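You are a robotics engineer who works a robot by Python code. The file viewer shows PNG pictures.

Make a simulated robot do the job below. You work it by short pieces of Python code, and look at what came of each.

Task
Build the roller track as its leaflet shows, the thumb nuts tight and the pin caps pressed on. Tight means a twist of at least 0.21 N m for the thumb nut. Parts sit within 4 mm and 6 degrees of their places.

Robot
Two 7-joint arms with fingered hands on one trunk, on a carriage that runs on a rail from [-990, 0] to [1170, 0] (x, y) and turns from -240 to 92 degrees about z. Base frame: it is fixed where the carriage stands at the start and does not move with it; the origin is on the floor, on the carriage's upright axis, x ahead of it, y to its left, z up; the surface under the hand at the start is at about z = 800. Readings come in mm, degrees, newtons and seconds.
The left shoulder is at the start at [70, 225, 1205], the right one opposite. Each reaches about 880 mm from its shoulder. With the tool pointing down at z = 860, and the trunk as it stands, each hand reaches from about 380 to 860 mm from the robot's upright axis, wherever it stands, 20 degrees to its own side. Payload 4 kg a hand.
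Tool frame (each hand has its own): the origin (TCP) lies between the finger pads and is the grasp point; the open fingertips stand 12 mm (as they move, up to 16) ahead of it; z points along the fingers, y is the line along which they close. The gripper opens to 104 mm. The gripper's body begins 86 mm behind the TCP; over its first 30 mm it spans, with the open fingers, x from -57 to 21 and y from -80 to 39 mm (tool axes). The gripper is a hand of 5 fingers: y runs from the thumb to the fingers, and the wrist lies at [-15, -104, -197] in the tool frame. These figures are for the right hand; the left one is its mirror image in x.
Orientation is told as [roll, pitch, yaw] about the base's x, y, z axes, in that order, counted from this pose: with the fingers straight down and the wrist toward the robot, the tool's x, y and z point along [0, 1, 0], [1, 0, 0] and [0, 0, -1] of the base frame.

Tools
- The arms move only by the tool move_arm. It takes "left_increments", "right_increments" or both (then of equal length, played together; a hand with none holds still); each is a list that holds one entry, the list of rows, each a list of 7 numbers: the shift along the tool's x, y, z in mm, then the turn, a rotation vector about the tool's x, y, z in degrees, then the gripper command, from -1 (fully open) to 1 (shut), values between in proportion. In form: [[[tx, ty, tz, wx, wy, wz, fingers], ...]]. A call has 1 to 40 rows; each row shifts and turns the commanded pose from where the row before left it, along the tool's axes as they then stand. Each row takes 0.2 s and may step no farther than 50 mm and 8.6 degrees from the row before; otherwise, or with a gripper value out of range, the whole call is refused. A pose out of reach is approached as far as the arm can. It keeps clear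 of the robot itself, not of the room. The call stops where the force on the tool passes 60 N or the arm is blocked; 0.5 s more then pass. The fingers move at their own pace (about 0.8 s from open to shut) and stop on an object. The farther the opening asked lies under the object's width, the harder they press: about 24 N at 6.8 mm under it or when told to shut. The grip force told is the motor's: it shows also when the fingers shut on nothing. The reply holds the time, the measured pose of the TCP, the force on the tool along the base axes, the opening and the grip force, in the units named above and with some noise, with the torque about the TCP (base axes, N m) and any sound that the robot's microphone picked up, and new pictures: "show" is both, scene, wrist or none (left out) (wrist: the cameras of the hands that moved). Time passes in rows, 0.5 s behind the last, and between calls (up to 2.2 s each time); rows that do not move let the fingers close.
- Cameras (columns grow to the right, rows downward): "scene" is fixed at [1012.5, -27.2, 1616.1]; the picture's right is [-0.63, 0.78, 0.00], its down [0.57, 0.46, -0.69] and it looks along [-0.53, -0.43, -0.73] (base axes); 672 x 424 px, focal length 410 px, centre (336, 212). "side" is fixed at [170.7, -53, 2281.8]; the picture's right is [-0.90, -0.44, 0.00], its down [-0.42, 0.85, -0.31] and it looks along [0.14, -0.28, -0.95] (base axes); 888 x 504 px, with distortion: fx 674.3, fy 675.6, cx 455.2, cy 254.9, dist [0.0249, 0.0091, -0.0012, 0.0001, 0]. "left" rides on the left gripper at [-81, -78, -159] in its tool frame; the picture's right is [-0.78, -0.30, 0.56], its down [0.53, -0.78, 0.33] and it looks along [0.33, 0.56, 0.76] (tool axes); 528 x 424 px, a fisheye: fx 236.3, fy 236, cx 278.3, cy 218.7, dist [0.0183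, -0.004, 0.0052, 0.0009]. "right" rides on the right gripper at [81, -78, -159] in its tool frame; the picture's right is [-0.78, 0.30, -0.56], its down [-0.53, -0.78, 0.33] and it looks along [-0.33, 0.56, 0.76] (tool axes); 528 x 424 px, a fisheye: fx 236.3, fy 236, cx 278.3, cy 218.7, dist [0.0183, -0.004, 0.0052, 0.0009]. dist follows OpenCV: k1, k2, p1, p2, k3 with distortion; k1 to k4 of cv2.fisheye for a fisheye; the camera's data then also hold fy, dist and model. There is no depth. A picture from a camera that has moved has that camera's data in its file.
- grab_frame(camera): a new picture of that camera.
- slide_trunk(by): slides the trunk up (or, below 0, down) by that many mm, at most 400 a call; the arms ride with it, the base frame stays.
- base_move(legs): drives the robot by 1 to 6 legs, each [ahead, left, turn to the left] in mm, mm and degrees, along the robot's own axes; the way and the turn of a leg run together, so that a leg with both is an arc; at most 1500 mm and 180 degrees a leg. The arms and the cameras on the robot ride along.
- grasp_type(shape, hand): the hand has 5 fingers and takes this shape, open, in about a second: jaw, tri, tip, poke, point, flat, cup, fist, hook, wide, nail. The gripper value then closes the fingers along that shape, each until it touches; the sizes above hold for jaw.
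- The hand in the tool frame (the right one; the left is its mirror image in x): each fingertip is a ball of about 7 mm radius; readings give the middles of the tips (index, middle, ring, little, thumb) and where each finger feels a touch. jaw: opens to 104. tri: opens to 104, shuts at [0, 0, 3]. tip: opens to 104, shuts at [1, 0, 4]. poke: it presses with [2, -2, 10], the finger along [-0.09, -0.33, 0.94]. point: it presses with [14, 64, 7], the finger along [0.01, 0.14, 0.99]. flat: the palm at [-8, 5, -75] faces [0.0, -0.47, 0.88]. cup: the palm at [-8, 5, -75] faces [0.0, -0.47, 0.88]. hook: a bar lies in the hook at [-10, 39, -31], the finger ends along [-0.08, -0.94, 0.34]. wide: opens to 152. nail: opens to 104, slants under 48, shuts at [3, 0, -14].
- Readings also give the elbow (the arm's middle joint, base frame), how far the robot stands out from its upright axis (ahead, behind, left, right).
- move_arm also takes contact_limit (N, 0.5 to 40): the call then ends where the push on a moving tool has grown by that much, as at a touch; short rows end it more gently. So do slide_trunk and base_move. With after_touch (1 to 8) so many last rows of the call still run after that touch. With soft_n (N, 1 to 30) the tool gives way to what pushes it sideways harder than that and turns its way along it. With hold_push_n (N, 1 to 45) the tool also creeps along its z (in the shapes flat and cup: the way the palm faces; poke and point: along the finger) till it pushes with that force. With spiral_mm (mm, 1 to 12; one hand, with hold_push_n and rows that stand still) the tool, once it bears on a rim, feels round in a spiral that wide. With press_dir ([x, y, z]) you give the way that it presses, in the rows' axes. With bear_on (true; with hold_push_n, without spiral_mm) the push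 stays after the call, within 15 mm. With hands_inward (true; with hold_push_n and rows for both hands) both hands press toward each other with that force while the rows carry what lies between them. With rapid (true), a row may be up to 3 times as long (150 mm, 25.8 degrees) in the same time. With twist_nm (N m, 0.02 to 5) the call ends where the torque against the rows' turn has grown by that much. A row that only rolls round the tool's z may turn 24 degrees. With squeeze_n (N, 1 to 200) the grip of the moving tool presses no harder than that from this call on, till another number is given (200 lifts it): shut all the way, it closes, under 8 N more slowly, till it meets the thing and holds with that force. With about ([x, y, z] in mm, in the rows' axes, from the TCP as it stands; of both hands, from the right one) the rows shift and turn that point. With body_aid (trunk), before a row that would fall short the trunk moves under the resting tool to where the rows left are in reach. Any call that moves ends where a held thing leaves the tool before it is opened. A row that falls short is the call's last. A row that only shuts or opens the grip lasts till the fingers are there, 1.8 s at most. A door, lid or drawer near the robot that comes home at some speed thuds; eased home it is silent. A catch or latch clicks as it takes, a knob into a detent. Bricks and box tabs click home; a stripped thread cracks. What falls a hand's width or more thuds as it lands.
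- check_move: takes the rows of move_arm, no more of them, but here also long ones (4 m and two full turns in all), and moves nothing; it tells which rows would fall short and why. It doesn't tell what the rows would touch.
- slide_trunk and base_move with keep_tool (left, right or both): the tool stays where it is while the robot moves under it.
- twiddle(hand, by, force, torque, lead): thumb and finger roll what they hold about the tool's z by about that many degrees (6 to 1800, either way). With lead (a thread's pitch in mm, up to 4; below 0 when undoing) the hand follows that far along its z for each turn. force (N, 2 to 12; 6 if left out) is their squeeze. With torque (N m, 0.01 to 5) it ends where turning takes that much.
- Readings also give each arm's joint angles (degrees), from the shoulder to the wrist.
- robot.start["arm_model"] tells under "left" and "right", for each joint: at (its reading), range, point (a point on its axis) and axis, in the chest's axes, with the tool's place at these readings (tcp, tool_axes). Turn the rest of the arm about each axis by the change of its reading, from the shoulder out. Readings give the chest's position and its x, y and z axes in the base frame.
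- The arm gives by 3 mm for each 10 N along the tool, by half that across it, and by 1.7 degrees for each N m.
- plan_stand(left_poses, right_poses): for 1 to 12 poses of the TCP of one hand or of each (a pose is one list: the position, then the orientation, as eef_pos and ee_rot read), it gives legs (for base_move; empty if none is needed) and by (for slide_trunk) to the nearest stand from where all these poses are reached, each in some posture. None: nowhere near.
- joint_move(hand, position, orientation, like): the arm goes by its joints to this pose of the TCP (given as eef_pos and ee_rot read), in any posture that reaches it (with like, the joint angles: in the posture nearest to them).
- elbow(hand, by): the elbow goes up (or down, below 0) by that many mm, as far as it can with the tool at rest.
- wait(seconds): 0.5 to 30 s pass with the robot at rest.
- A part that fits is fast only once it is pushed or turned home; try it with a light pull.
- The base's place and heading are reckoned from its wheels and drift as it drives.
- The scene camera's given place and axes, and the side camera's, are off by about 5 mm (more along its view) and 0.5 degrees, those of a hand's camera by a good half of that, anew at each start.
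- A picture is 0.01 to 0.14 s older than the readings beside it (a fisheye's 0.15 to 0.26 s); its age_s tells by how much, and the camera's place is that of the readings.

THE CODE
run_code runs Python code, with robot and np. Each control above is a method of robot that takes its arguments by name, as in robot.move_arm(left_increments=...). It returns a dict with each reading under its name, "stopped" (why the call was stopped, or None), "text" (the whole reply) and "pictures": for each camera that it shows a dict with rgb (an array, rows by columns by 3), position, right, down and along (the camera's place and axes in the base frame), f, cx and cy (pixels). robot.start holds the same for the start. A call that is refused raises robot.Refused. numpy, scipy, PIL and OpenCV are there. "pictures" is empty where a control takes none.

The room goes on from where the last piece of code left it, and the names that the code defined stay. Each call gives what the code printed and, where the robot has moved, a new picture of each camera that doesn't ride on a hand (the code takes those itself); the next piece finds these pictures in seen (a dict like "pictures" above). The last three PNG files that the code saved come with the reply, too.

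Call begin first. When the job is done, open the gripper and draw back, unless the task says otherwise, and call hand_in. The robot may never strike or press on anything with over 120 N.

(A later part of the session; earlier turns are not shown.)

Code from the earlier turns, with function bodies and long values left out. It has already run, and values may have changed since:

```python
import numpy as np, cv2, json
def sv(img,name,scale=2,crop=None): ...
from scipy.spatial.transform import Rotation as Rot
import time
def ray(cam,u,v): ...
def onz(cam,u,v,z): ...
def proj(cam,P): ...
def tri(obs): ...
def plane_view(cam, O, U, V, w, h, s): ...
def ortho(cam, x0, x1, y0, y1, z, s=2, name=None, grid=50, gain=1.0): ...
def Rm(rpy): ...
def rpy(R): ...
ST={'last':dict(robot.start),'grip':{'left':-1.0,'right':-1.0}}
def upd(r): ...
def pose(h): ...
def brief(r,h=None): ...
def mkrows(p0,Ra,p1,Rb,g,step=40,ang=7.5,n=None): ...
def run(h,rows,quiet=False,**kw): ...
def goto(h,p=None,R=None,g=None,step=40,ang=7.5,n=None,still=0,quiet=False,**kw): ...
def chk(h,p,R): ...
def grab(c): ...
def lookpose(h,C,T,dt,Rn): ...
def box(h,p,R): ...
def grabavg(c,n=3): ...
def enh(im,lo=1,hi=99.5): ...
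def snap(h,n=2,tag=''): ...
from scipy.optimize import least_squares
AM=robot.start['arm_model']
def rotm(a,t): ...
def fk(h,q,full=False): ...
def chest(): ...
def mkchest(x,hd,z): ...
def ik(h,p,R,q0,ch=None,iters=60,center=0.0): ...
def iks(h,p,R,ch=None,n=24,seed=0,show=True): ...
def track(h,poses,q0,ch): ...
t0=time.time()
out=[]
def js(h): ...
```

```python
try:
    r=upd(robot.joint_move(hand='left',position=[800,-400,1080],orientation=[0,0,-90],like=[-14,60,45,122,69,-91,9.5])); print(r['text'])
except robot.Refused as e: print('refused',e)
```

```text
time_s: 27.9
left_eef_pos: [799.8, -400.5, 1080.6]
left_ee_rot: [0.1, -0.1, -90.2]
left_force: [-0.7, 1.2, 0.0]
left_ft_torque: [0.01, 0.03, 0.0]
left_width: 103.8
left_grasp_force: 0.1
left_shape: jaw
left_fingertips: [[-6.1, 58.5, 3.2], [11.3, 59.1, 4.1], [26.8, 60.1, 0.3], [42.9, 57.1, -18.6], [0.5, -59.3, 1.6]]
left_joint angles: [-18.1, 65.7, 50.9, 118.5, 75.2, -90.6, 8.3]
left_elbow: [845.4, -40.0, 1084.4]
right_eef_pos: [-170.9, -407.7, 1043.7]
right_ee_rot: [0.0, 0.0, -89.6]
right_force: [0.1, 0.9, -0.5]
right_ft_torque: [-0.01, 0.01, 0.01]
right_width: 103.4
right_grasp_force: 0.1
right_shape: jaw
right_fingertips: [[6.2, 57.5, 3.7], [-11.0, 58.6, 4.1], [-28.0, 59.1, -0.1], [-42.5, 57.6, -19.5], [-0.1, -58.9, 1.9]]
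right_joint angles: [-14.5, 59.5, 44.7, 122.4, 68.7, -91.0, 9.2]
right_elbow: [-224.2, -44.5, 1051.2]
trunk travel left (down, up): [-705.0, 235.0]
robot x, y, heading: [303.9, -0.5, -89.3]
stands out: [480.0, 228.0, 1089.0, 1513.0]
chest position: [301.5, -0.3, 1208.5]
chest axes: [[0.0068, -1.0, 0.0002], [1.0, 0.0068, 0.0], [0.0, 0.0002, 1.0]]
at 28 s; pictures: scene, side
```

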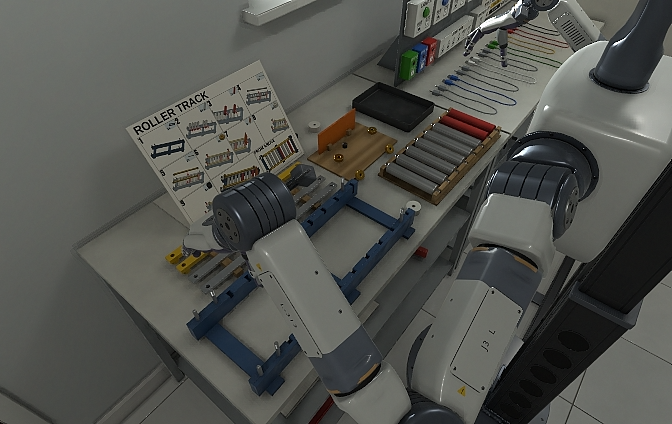

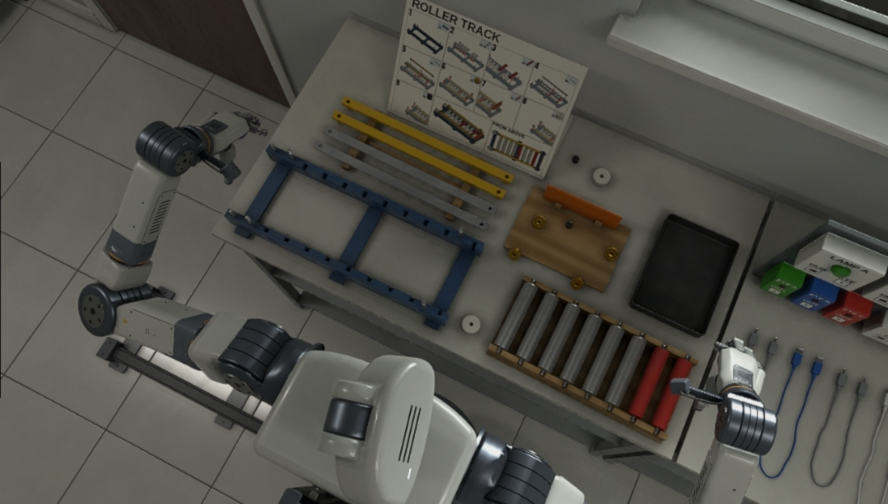

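```python
r=upd(robot.base_move(legs=[[0,128,0],[0,0,17.6]])); print(r['text'])
for xx in (-175,0,200,400,600,790):
    print(xx); iks('right',[xx,-420,900],[0,0,0])
```

```text
time_s: 30.4
left_eef_pos: [1023.2, -229.8, 1080.4]
left_ee_rot: [0.0, -0.2, -72.0]
left_force: [-0.6, -0.2, -0.1]
left_ft_torque: [0.0, -0.01, -0.03]
left_width: 103.8
left_grasp_force: 0.0
left_shape: jaw
left_fingertips: [[-6.1, 58.5, 3.2], [11.3, 59.1, 4.1], [26.8, 60.1, 0.3], [42.9, 57.1, -18.6], [0.5, -59.3, 1.6]]
left_joint angles: [-18.0, 65.7, 50.8, 118.6, 75.0, -90.6, 8.9]
left_elbow: [957.3, 128.9, 1085.3]
right_eef_pos: [100.7, -532.9, 1043.2]
right_ee_rot: [0.0, 0.0, -71.9]
right_force: [-0.1, -0.3, -0.4]
right_ft_torque: [-0.01, 0.01, 0.0]
right_width: 103.5
right_grasp_force: 0.1
right_shape: jaw
right_fingertips: [[6.2, 57.5, 3.7], [-11.0, 58.6, 4.1], [-28.0, 59.1, -0.1], [-42.5, 57.6, -19.5], [-0.1, -58.9, 1.9]]
right_joint angles: [-14.5, 59.5, 44.7, 122.4, 68.7, -91.0, 9.2]
right_elbow: [-57.4, -206.2, 1054.2]
trunk travel left (down, up): [-705.0, 235.0]
robot x, y, heading: [429.6, -0.5, -71.9]
stands out: [480.0, 631.0, 953.0, 1596.0]
chest position: [429.1, -0.0, 1209.4]
chest axes: [[0.3115, -0.9502, 0.0], [0.9502, 0.3115, 0.0005], [-0.0005, -0.0001, 1.0]]
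-175
  mg 31 [ -0. 103. -62.  54.  -8.  84.  36.] elbow [ -79. -250. 1266.]
  mg 29 [ 30. 100. -79.  54. -21.  86.  42.] elbow [ -90. -225. 1248.]
  mg 23 [  88.  102. -114.   54.  136.  -92. -128.] elbow [ -99. -192. 1203.]
  mg 20 [112.  61. 124.  54.  51.  95.   9.] elbow [  -8. -369. 1254.]
  mg 9 [-43.  69.  51.  54. -75. 106.  61.] elbow [ -90. -178. 1122.]
0
  mg 37 [ 44. 110. -81.  97. -34.  61.  67.] elbow [ -93. -174. 1283.]
  mg 31 [  3. 116. -60.  97.  -8.  54.  47.] elbow [ -58. -237. 1346.]
  mg 27 [111.  31. 120.  97.  67.  86.  -6.] elbow [ 141. -450. 1303.]
  mg 18 [-43.  55.  53.  97. -77.  97.  92.] elbow [ -72. -117. 1068.]
  mg 16 [-40.  54.  52.  97. 102. -99. -88.] elbow [ -68. -119. 1059.]
200
  mg 21 [-32.  60.  28. 123. -84.  77. 123.] elbow [ -70. -162. 1063.]
  mg 21 [ 42. 100. -70. 123. -60.  42. 110.] elbow [ -91. -220. 1244.]
  mg 21 [-17. 119. -29. 123. -15.  25.  72.] elbow [ -31. -289. 1353.]
  mg 21 [-29.  57.  28. 123.  94. -80. -57.] elbow [ -62. -160. 1048.]
  mg 17 [111.  -0. 130. 123.  87.  83.  -6.] elbow [ 325. -446. 1321.]
400
  mg 16 [  14.   45.  -21.  128. -111.   81.  155.] elbow [  40. -285.  974.]
  mg 16 [ 29.  59. -42. 128.  75. -64. -19.] elbow [  -1. -323. 1052.]
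  mg 10 [  34.   62.  -48.  128. -104.   61.  162.] elbow [  -7. -331. 1072.]
  mg 9 [-57. 133.  24. 128.  88.  -8.  -6.] elbow [  71. -411. 1325.]
600
  mg 34 [ 53.  27. -66. 110.  60. -67.   0.] elbow [ 183. -419. 1027.]
  mg 18 [ 101.   23. -124.  110. -108.   24. -154.] elbow [ 223. -473. 1261.]
  mg 10 [  30.   10.  -37.  110. -136.   91.  162.] elbow [ 250. -323.  924.]
790
  mg 21 [ 68.  -2. -80.  74.  65. -57.   2.] elbow [ 365. -427. 1085.]
  mg 3 [  50.   -9.  -55.   74. -136.   73.  169.] elbow [ 386. -365. 1005.]
  mg 1 [  85.   -2. -103.   74.  -97.   39. -171.] elbow [ 374. -446. 1174.]
at 30 s; pictures: scene, side
```

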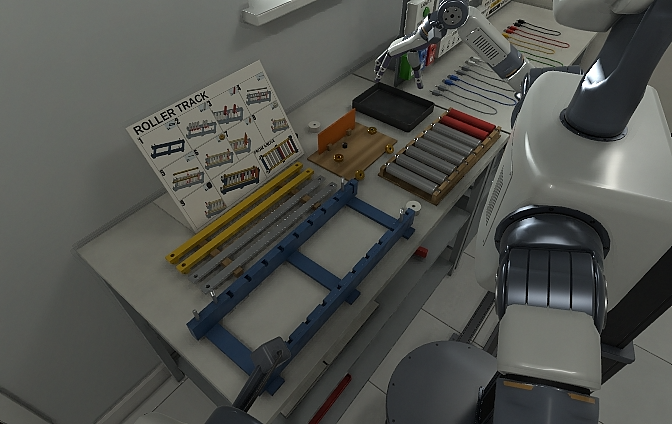

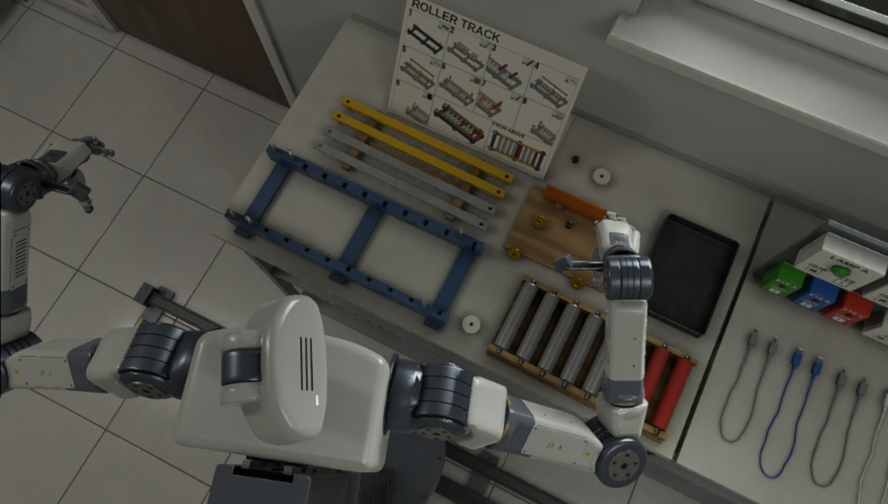

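```python
VIEWS=[]
for P,yaw in (([100,-640,960],-72),([200,-600,950],-35),([100,-540,930],0)):
    goto('right',P,[0,0,yaw],still=2); js('right'); snap('right')
for i,n in enumerate('abc'): sv(VIEWS[i]['rgb'],n+'.png',2)
```

```text
right t 31.8 p [100.5, -641.4, 960.9] r [0.0, 0.0, -71.9] F [-0.3, 0.0, 0.6] T [-0.02, -0.01, 0.02] w 103.5 g 0.2
right q [1.4, 65.8, 11.9, 100.7, 64.5, -69.8, 5.3] elbow [-51.0, -257.1, 1073.3]
right t 33.3 p [197.7, -599.8, 948.9] r [0.0, 0.2, -35.3] F [0.4, 0.1, 0.3] T [0.02, 0.02, -0.01] w 103.5 g 0.1
right q [10.8, 63.2, 0.1, 103.6, 80.9, -72.9, -24.1] elbow [-37.1, -275.9, 1060.0]
right t 34.8 p [102.2, -539.7, 930.9] r [-0.2, -0.2, 0.3] F [-0.3, 0.5, 0.3] T [0.0, 0.01, 0.0] w 103.5 g 0.0
right q [-4.9, 66.5, 15.8, 92.0, 102.5, -90.1, -73.2] elbow [-61.2, -244.0, 1076.7]
at 35 s; pictures: scene, side, a.png, b.png, c.png
```

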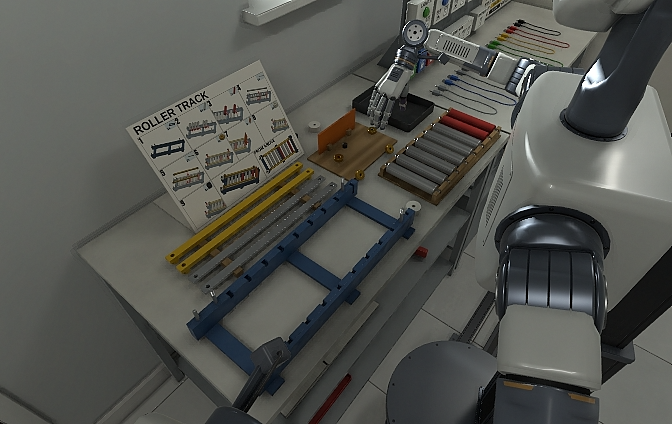

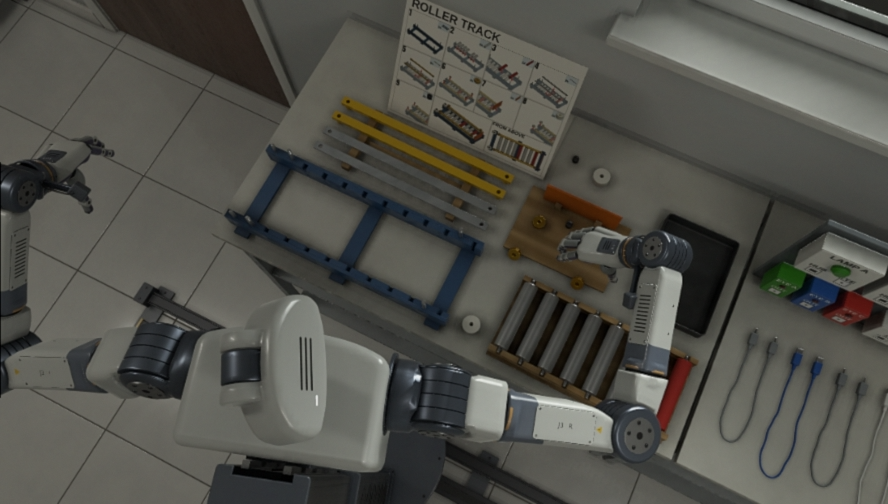

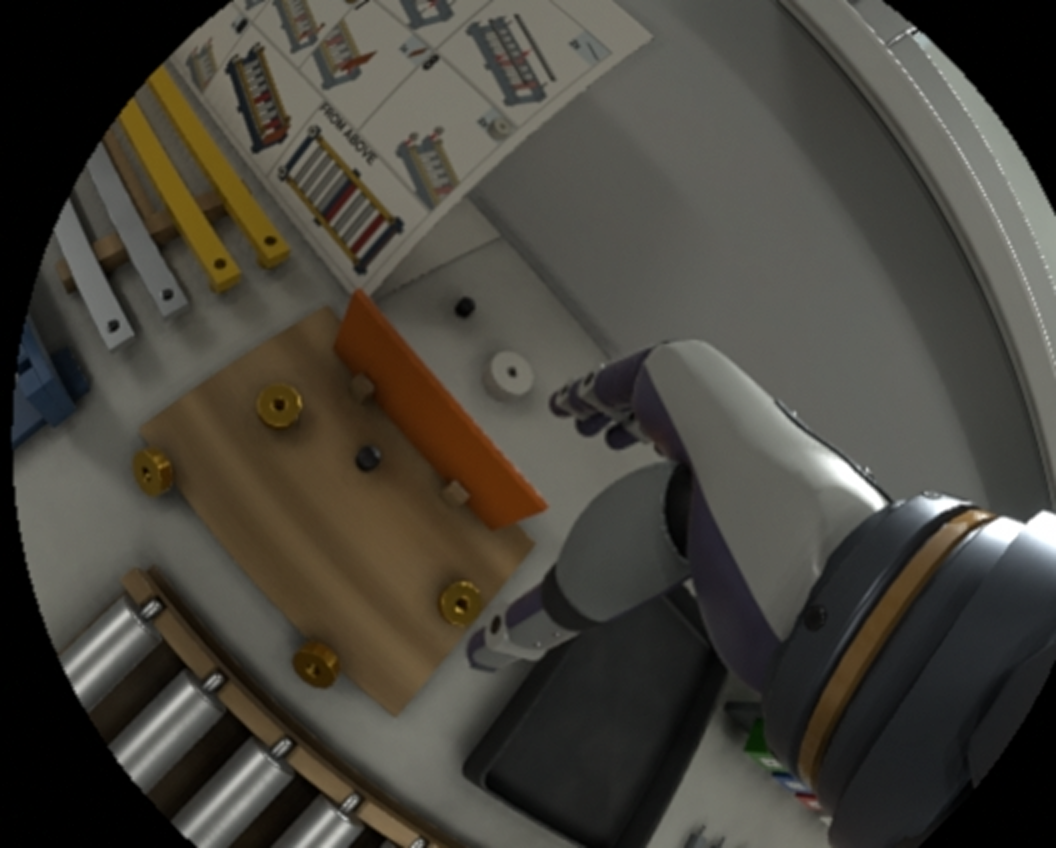

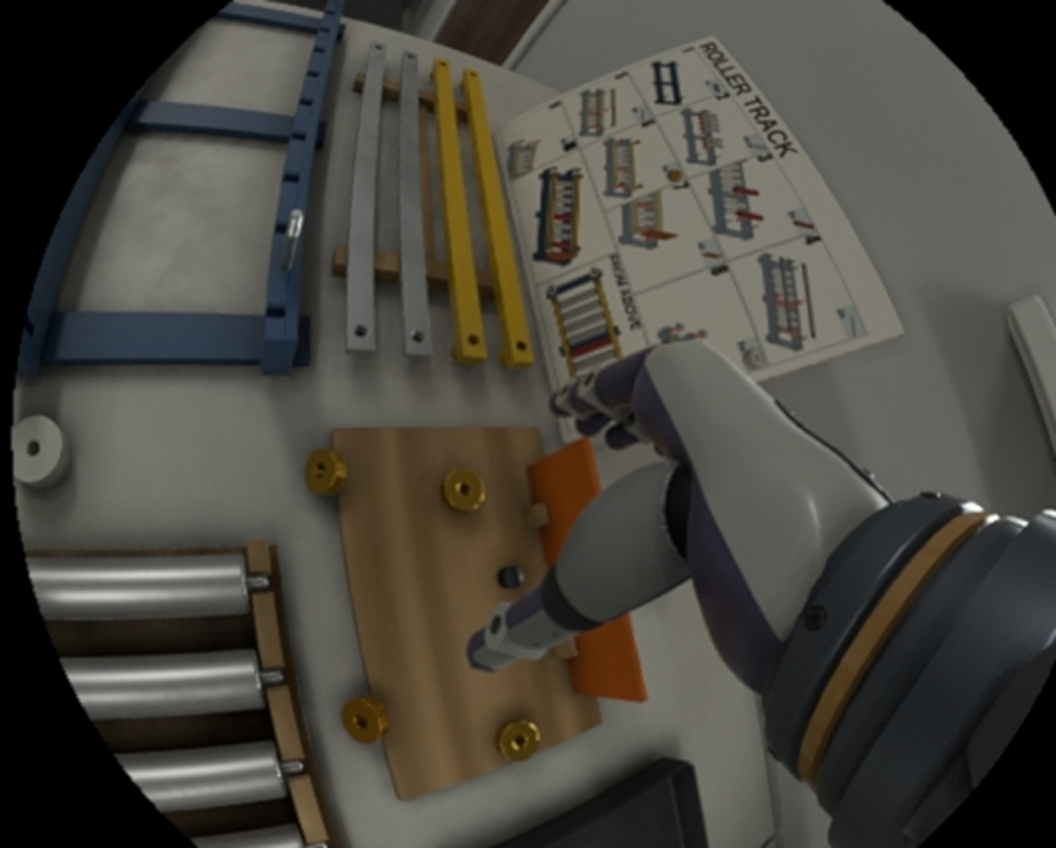

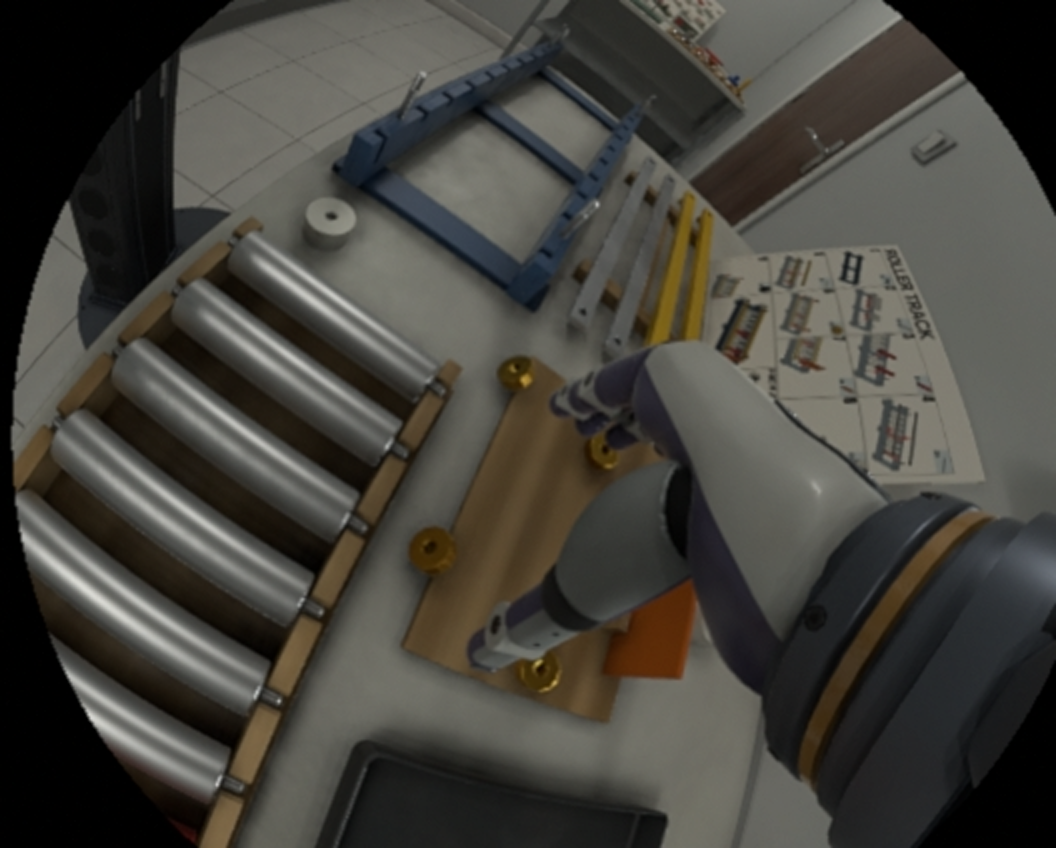

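```python
for P,yaw in (([-50,-470,945],0),([130,-440,945],0),([330,-470,950],0),([420,-560,950],-20),([520,-470,950],0),([680,-470,950],0),([800,-470,950],0)):
    goto('right',P,[0,0,yaw],still=2); js('right'); snap('right')
for i,n in zip((3,5,9),'abc'): sv(VIEWS[i]['rgb'],n+'.png',2)
```

```text
right t 36.4 p [-51.2, -469.6, 945.1] r [0.0, -0.2, 0.1] F [0.3, 0.1, 0.0] T [-0.02, 0.01, 0.0] w 103.5 g 0.1
right q [-34.3, 64.8, 51.2, 81.0, 104.9, -104.1, -92.2] elbow [-80.5, -173.3, 1094.3]
right t 38.1 p [128.7, -439.6, 944.3] r [0.1, 0.3, -0.4] F [0.3, -0.1, -0.1] T [0.01, 0.01, 0.02] w 103.5 g 0.0
right q [-34.4, 60.2, 42.8, 115.3, 103.0, -88.4, -63.9] elbow [-74.5, -158.7, 1072.3]
right t 40.1 p [333.0, -467.0, 949.3] r [0.1, 0.3, 0.0] F [0.0, 1.1, -0.5] T [-0.01, -0.03, 0.0] w 103.6 g 0.0
right q [-43.9, 116.1, 22.2, 122.9, 124.8, -29.4, -48.6] elbow [-13.1, -347.4, 1307.2]
right t 42.0 p [419.1, -562.7, 952.5] r [0.2, -0.3, -19.8] F [0.1, -0.3, 0.6] T [0.01, -0.01, 0.01] w 103.6 g 0.0
right q [-52.8, 140.5, 25.9, 108.8, 133.6, -11.7, -27.8] elbow [107.2, -415.2, 1355.9]
right t 43.5 p [519.2, -468.7, 950.0] r [-0.3, 0.1, -0.2] F [0.8, -0.9, 0.3] T [0.01, 0.02, 0.02] w 103.6 g 0.0
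right q [-62.0, 147.5, 43.2, 114.0, 109.5, -17.0, -10.3] elbow [156.3, -442.0, 1333.3]
right t 44.1 p [532.8, -468.4, 950.1] r [-0.2, 0.1, 0.3] F [-0.9, 0.1, 0.3] T [-0.01, 0.02, 0.01] w 103.6 g 0.0
right q [-65.9, 147.1, 48.5, 112.4, 104.7, -20.7, -6.8] elbow [155.4, -450.2, 1315.9]
right t 44.7 p [533.9, -468.2, 951.5] r [-0.2, 0.0, 0.3] F [0.5, -0.1, -0.8] T [-0.03, -0.02, 0.01] w 103.6 g 0.0
right q [-65.7, 147.0, 48.5, 112.6, 104.8, -20.8, -6.7] elbow [156.4, -452.6, 1316.7]
at 45 s; pictures: scene, side, a.png, b.png, c.png
```

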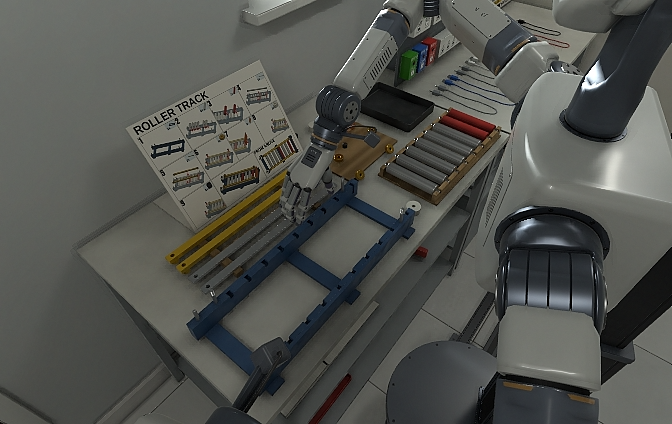

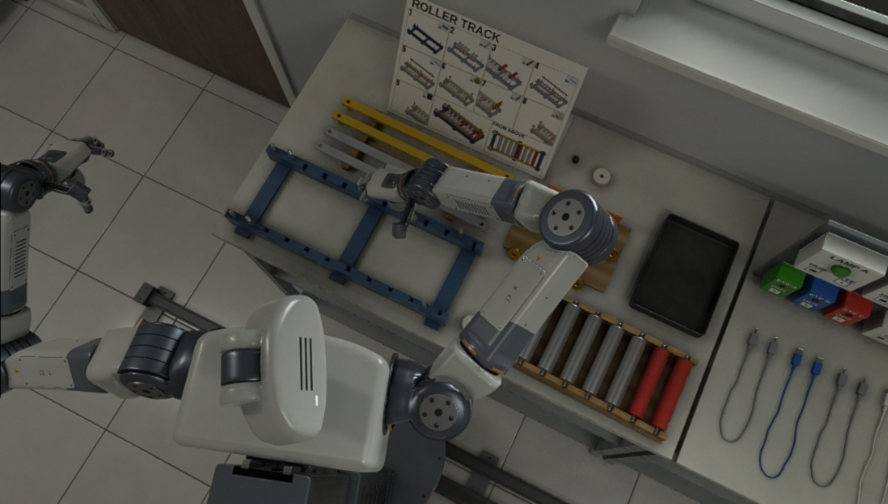

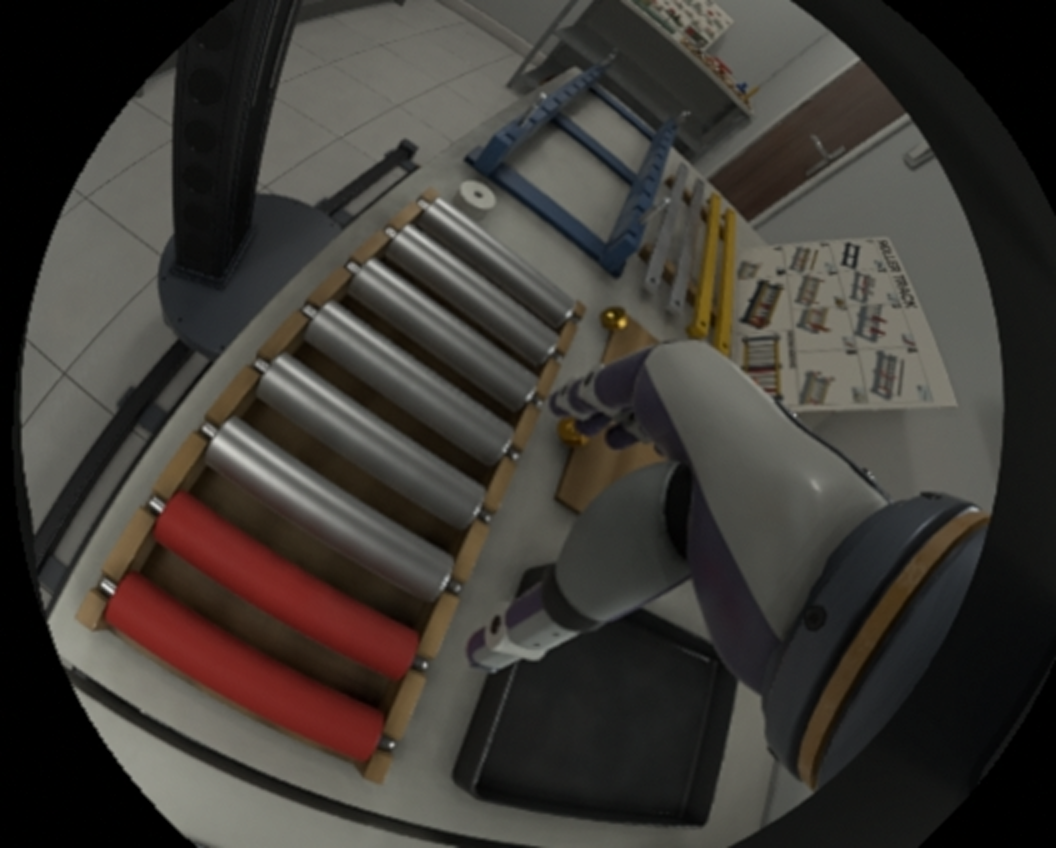

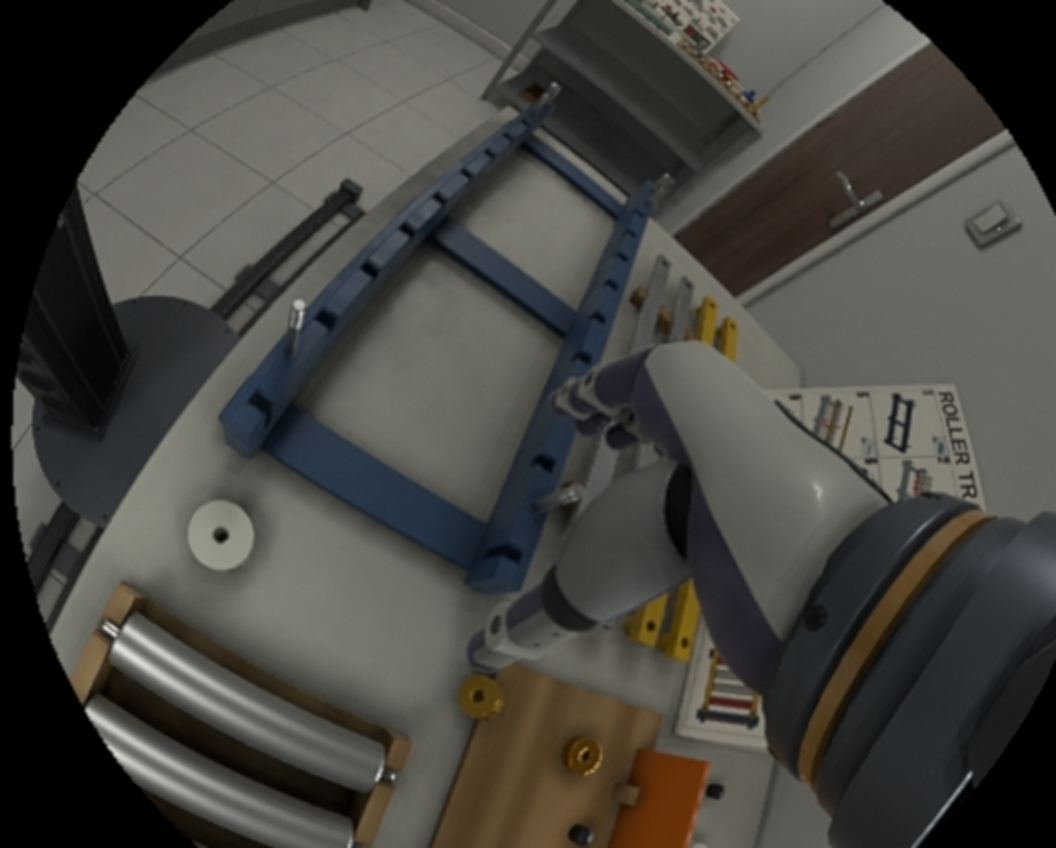

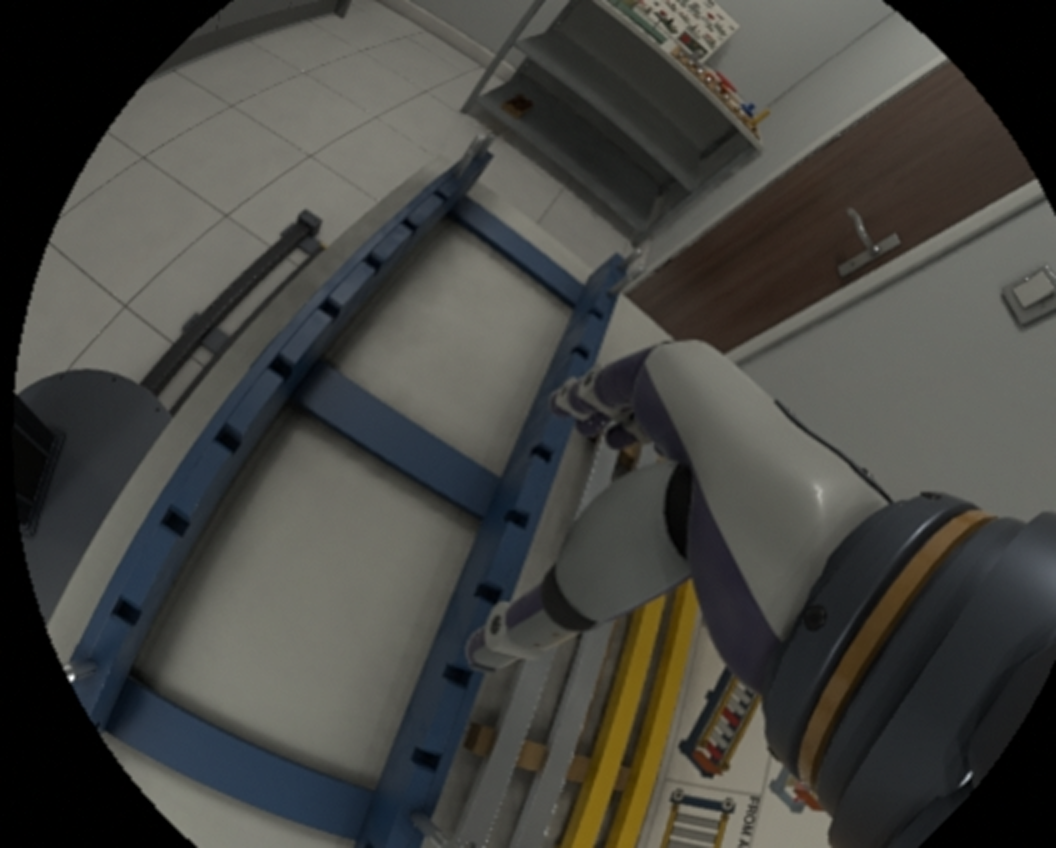

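```python
def jm(h,p,rot,like,quiet=False):
    rot=np.array(rot,float)
    if rot.shape==(3,3): rot=rpy(rot)
    r=upd(robot.joint_move(hand=h,position=[float(x) for x in p],orientation=[float(x) for x in rot],like=[float(x) for x in like]))
    if not quiet: brief(r,h); js(h)
    return r
VIEWS=VIEWS[:9]
goto('right',[470,-470,1030],[0,0,0]); js('right')
jm('right',[520,-450,1020],[0,0,0],[55,35,-66,115,60,-67,0])
```

```text
right t 45.9 p [470.2, -472.1, 1029.1] r [0.2, -0.2, -0.3] F [0.6, -0.6, -0.3] T [0.0, 0.0, 0.05] w 103.6 g 0.1
right q [-56.6, 132.4, 51.7, 118.4, 116.7, -33.3, -19.0] elbow [75.2, -409.8, 1330.2]
right t 50.5 p [520.3, -449.0, 1020.4] r [0.2, -0.1, -0.2] F [0.4, -0.6, 0.6] T [-0.03, 0.01, 0.0] w 103.6 g 0.0
right q [60.4, 38.1, -52.8, 118.1, 78.2, -78.6, -2.1] elbow [128.2, -432.1, 1081.8]
at 50 s; pictures: scene, side
```

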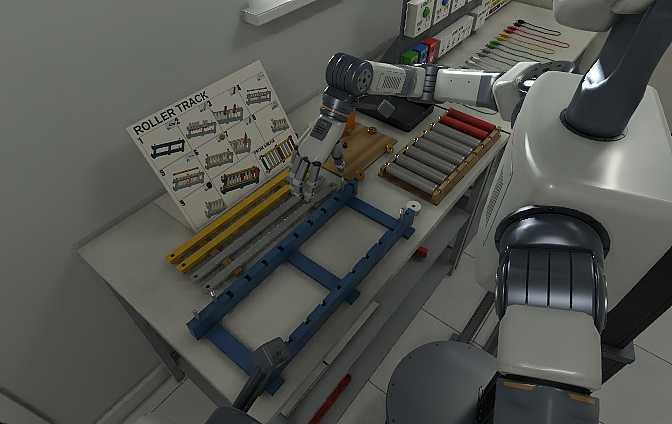

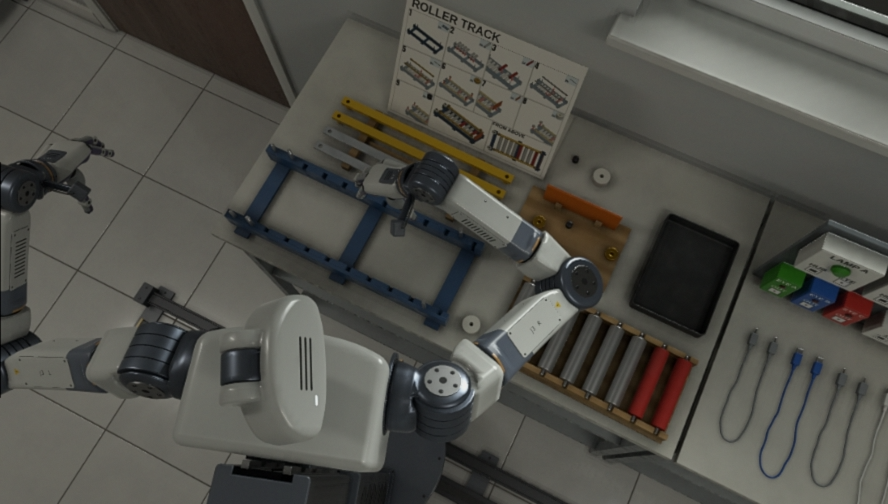

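```python
for P,yaw in (([520,-420,950],0),([680,-470,950],0),([800,-470,950],0),([740,-560,950],-30),([560,-560,950],-50)):
    goto('right',P,[0,0,yaw],still=2); js('right'); snap('right')
for i,n in zip((11,12,13),'abc'): sv(VIEWS[i]['rgb'],n+'.png',2)
```

```text
right t 51.4 p [519.0, -422.2, 947.1] r [-0.4, 0.1, 0.3] F [0.1, 0.4, -0.4] T [-0.02, -0.03, 0.02] w 103.6 g 0.1
right q [51.2, 39.7, -57.5, 122.1, 68.4, -72.1, -2.2] elbow [111.1, -409.8, 1047.4]
right t 53.3 p [681.2, -471.4, 951.8] r [0.4, 0.1, -0.1] F [0.6, -0.3, -0.4] T [0.04, 0.0, -0.01] w 103.6 g 0.0
right q [61.2, 13.0, -62.2, 90.7, 64.6, -71.9, -5.9] elbow [275.8, -438.1, 1057.0]
right t 54.7 p [797.9, -467.0, 952.6] r [-0.1, 0.3, 0.1] F [-1.2, -0.3, -0.3] T [-0.04, 0.0, -0.02] w 103.6 g 0.0
right q [70.3, -5.2, -70.1, 65.5, 67.5, -63.8, -7.9] elbow [383.1, -423.1, 1104.2]
right t 56.1 p [742.5, -560.2, 950.2] r [0.3, -0.4, -30.1] F [0.5, -0.2, 0.0] T [0.0, -0.01, 0.0] w 103.6 g 0.1
right q [72.6, 4.7, -74.3, 70.5, 55.1, -61.9, 23.2] elbow [329.6, -450.3, 1114.2]
right t 57.8 p [557.8, -560.8, 949.1] r [-0.3, 0.0, -49.9] F [1.0, 0.0, -0.5] T [-0.03, 0.02, -0.02] w 103.6 g 0.0
right q [66.8, 32.5, -71.7, 105.1, 45.4, -74.2, 47.5] elbow [163.4, -449.1, 1097.3]
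at 58 s; pictures: scene, side, a.png, b.png, c.png
```

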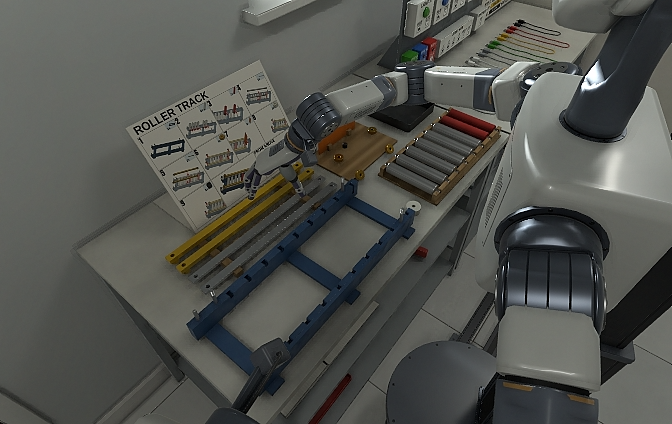

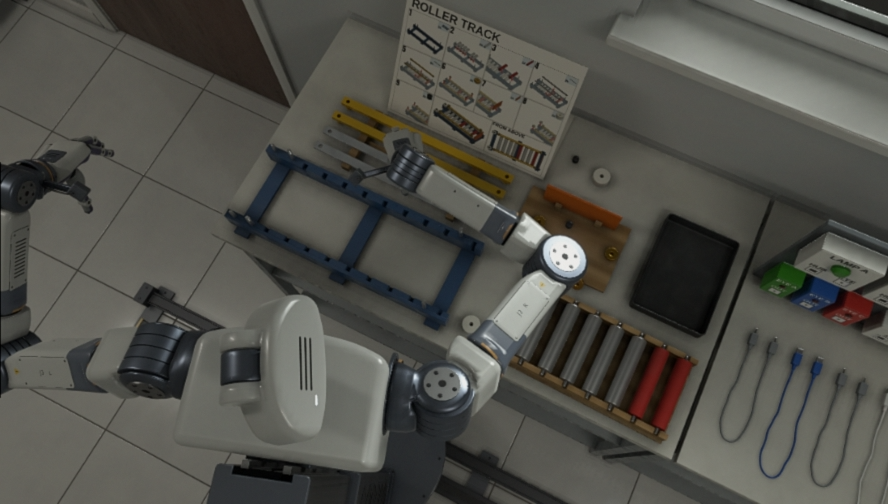

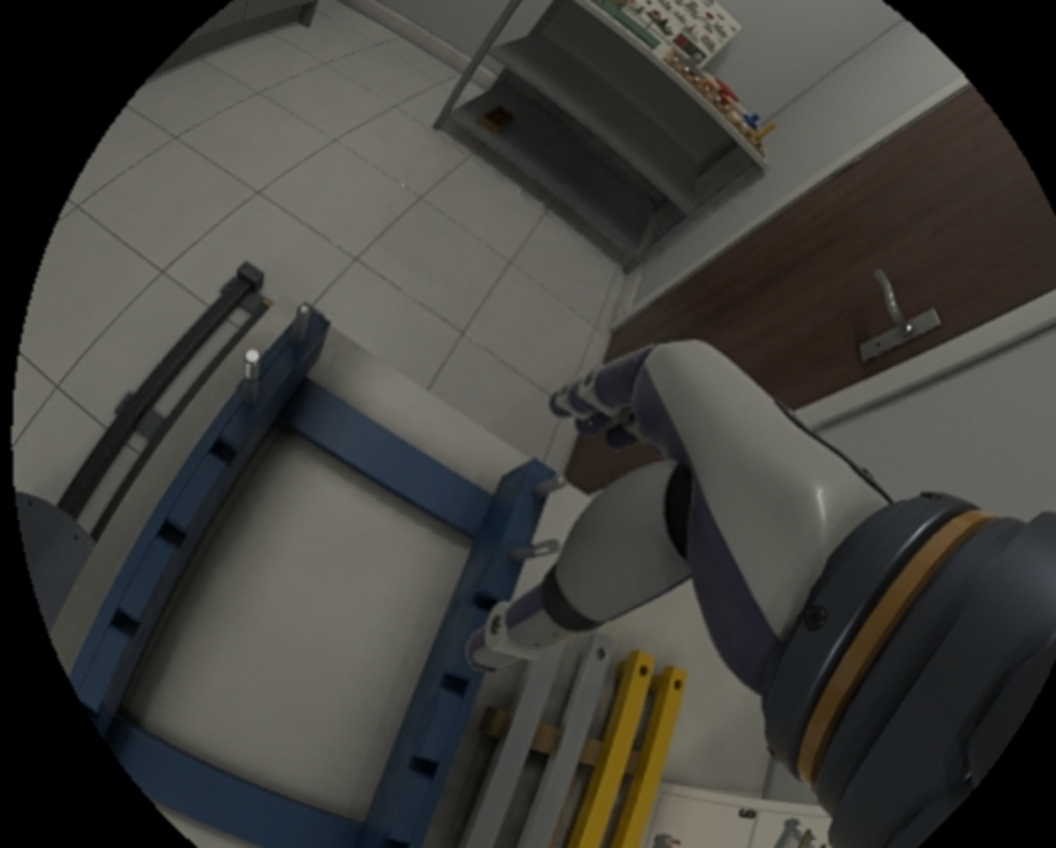

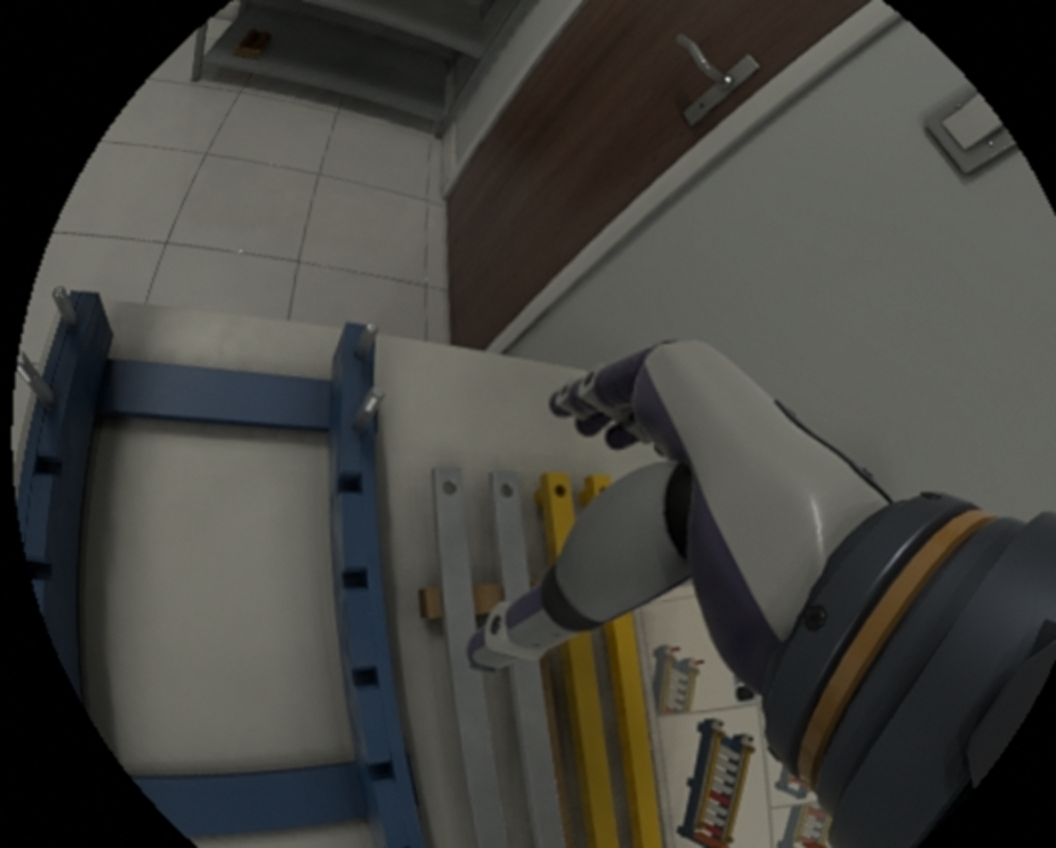

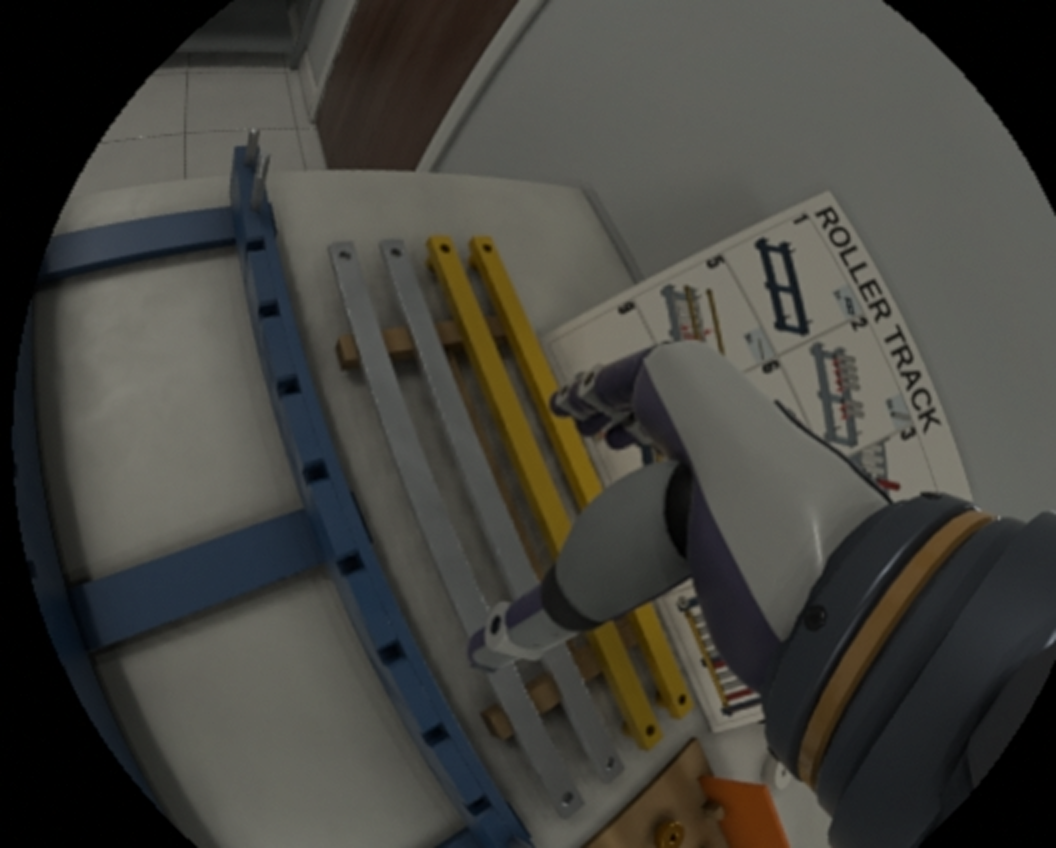

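```python
def T2(*obs): return tri([(VIEWS[i],(u+.5)/2-.5,(v+.5)/2-.5) for i,u,v in obs])
F={}
picks={'g1a':[(0,114,326),(1,360,331),(13,568,799)],'g2a':[(0,168,294),(1,418,336),(13,611,764)],
'y1a':[(0,220,264),(1,473,340),(13,650,730)],'y2a':[(0,270,241),(1,522,344),(13,682,699)],
'g1b':[(1,376,48),(13,345,254),(12,450,487)],'g2b':[(1,410,56),(13,397,251),(12,506,490),(11,601,653)],
'y1b':[(1,442,63),(13,445,248),(12,560,490),(11,643,671)],'y2b':[(1,473,74),(13,488,247),(11,677,685)],
'w1':[(1,33,448),(2,331,216),(5,220,535)],'nA':[(0,279,404),(1,464,488),(5,586,756)],'nB':[(0,461,602),(1,519,739),(2,539,669)],
'nC':[(0,147,473),(1,320,470),(2,513,370),(5,479,696)],'nD':[(0,311,667),(1,361,722),(2,430,548)],
'c1':[(0,368,458),(1,511,576),(5,581,835)],'c2':[(0,465,307),(5,714,791)],
'sNa':[(2,420,77),(5,298,305),(3,543,96)],'sFa':[(1,297,215),(2,595,205),(5,572,494)],
'sNb':[(11,252,357),(12,22,358)],'sFb':[(11,553,546),(12,378,395),(13,267,158)],'pNb':[(11,305,309),(12,60,292)],'pFb':[(11,561,480),(12,372,330),(13,254,133)]}
for k,o in picks.items():
    F[k],e=T2(*o); print(k,F[k],e)
```

```text
g1a [ 361.66 -563.73  821.91] [2.1, 3.4, 1.5]
g2a [ 361.05 -607.79  822.58] [2.0, 3.4, 1.5]
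y1a [ 361.14 -652.2   824.78] [1.5, 3.0, 1.5]
y2a [ 360.94 -696.19  825.47] [1.3, 2.3, 1.0]
g1b [ 789.71 -568.51  823.71] [4.3, 2.8, 1.6]
g2b [ 787.56 -611.29  825.51] [2.0, 2.7, 0.9, 1.4]
y1b [ 786.11 -653.86  829.9 ] [1.9, 2.0, 1.8, 1.4]
y2b [ 784.87 -697.87  829.42] [0.8, 2.2, 1.4]
w1 [ 278.03 -338.37  813.74] [3.0, 3.2, 2.5]
nA [ 245.07 -628.84  816.08] [3.1, 2.2, 2.7]
nB [  63.05 -636.36  802.49] [2.7, 1.7, 2.6]
nC [ 264.22 -530.83  806.03] [4.4, 1.7, 5.1, 3.5]
nD [ 106.25 -532.09  799.61] [3.1, 2.7, 2.1]
c1 [ 179.54 -657.5   806.2 ] [3.1, 1.7, 2.9]
c2 [ 232.84 -822.36  798.41] [3.3, 3.3]
sNa [ 381.29 -318.57  899.89] [3.3, 1.6, 1.8]
sFa [ 383.39 -500.06  899.24] [5.1, 2.4, 3.2]
sNb [ 818.21 -316.08  890.64] [2.2, 2.2]
sFb [ 814.89 -503.53  898.3 ] [1.9, 0.5, 1.9]
pNb [ 866.83 -316.22  876.05] [1.4, 1.4]
pFb [ 863.42 -502.26  881.77] [1.5, 0.6, 0.9]
at 58 s; pictures: none, as the robot has not moved
```

```python
CAL={'right':np.zeros(6),'left':np.zeros(6)}
def corr(c,x=None,dv=None):
    if x is None: x=CAL[c['hand']]
    B=np.array([c['right'],c['down'],c['along']]).T
    U,_,Vt=np.linalg.svd(B); B=U@Vt
    p=c['position']+B@x[:3]; B2=B@Rot.from_rotvec(np.radians(x[3:6])).as_matrix()
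    if dv is not None:
        p=p+dv[:3]; B2=Rot.from_rotvec(np.radians(dv[3:6])).as_matrix()@B2
    q=dict(c); q['position']=p; q['right'],q['down'],q['along']=B2.T
    return q
def BA(views,obs,F0,hand,sp=0.4,sr=0.08,spx=0.4,fixcal=False):
    keys=sorted({k for k,i,u,v in obs}); vi=sorted({i for k,i,u,v in obs})
    byv={i:[(keys.index(k),u,v) for k,j,u,v in obs if j==i] for i in vi}
    x0=np.r_[CAL[hand],np.zeros(6*len(vi)),np.concatenate([F0[k] for k in keys])]
    def res(x):
        cal=x[:6]; dv=x[6:6+6*len(vi)].reshape(-1,6); P=x[6+6*len(vi):].reshape(-1,3); out=[]
        for n,i in enumerate(vi):
            c=corr(views[i],cal,dv[n]); a=np.array(byv[i])
            out.append(((proj(c,P[a[:,0].astype(int)])-a[:,1:])/spx).ravel())
        out.append((dv/np.array([sp]*3+[sr]*3)).ravel())
        out.append((cal-CAL[hand])/1e-3 if fixcal else cal/np.array([4,4,4,.5,.5,.5]))
        return np.concatenate(out)
    s=least_squares(res,x0,loss='soft_l1',f_scale=1.5)
    x=s.x; r=res(x)[:2*len(obs)]*spx
    cov=np.linalg.inv(s.jac.T@s.jac)
    print('rms px',np.sqrt((r**2).mean()).round(3),'cal',x[:6],'sd',np.sqrt(np.diag(cov))[:6])
    return x[:6],dict(zip(vi,x[6:6+6*len(vi)].reshape(-1,6))),dict(zip(keys,x[6+6*len(vi):].reshape(-1,3))),r.reshape(-1,2)
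obs0=[(k,i,(u+.5)/2-.5,(v+.5)/2-.5) for k,o in picks.items() for i,u,v in o]
cal,dv,F1,rr=BA(VIEWS,obs0,F,'right')
for k in F1: print(k,F1[k])
print(np.array(list(dv.values())))
```

```text
rms px 0.406 cal [ 4.41  4.96  1.19 -0.23  0.34  0.27] sd [2.81 1.83 3.54 0.14 0.2  0.09]
c1 [ 173.18 -660.81  808.06]
c2 [ 225.82 -826.35  798.86]
g1a [ 353.86 -567.49  822.37]
g1b [ 785.63 -577.97  820.2 ]
g2a [ 352.85 -611.44  823.24]
g2b [ 783.98 -621.27  821.51]
nA [ 238.63 -632.77  817.67]
nB [  59.62 -634.34  816.84]
nC [ 257.8  -536.19  811.27]
nD [ 101.87 -535.34  813.99]
pFb [ 860.56 -509.82  879.6 ]
pNb [ 860.72 -326.09  881.31]
sFa [ 378.97 -509.42  900.83]
sFb [ 811.45 -510.43  896.53]
sNa [ 381.29 -327.49  899.94]
sNb [ 813.72 -325.14  894.52]
w1 [ 275.04 -347.77  816.38]
y1a [ 352.55 -655.69  825.62]
y1b [ 782.34 -664.72  825.84]
y2a [ 352.02 -699.53  826.44]
y2b [ 781.26 -709.33  825.64]
[[ 0.06  0.16  0.15  0.04 -0.03  0.03]
 [-0.16 -0.37 -0.61 -0.07  0.08 -0.04]
 [ 0.27 -0.44  0.23 -0.08 -0.11 -0.16]
 [-0.04  0.29 -0.01  0.04  0.01  0.16]
 [-0.14  0.23  0.1   0.05  0.02 -0.04]
 [-0.02  0.04 -0.1   0.02  0.02 -0.04]
 [-0.01 -0.05  0.14 -0.03 -0.01  0.05]
 [ 0.07  0.05 -0.06  0.02 -0.01  0.03]]
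at 58 s; pictures: none, as the robot has not moved
```

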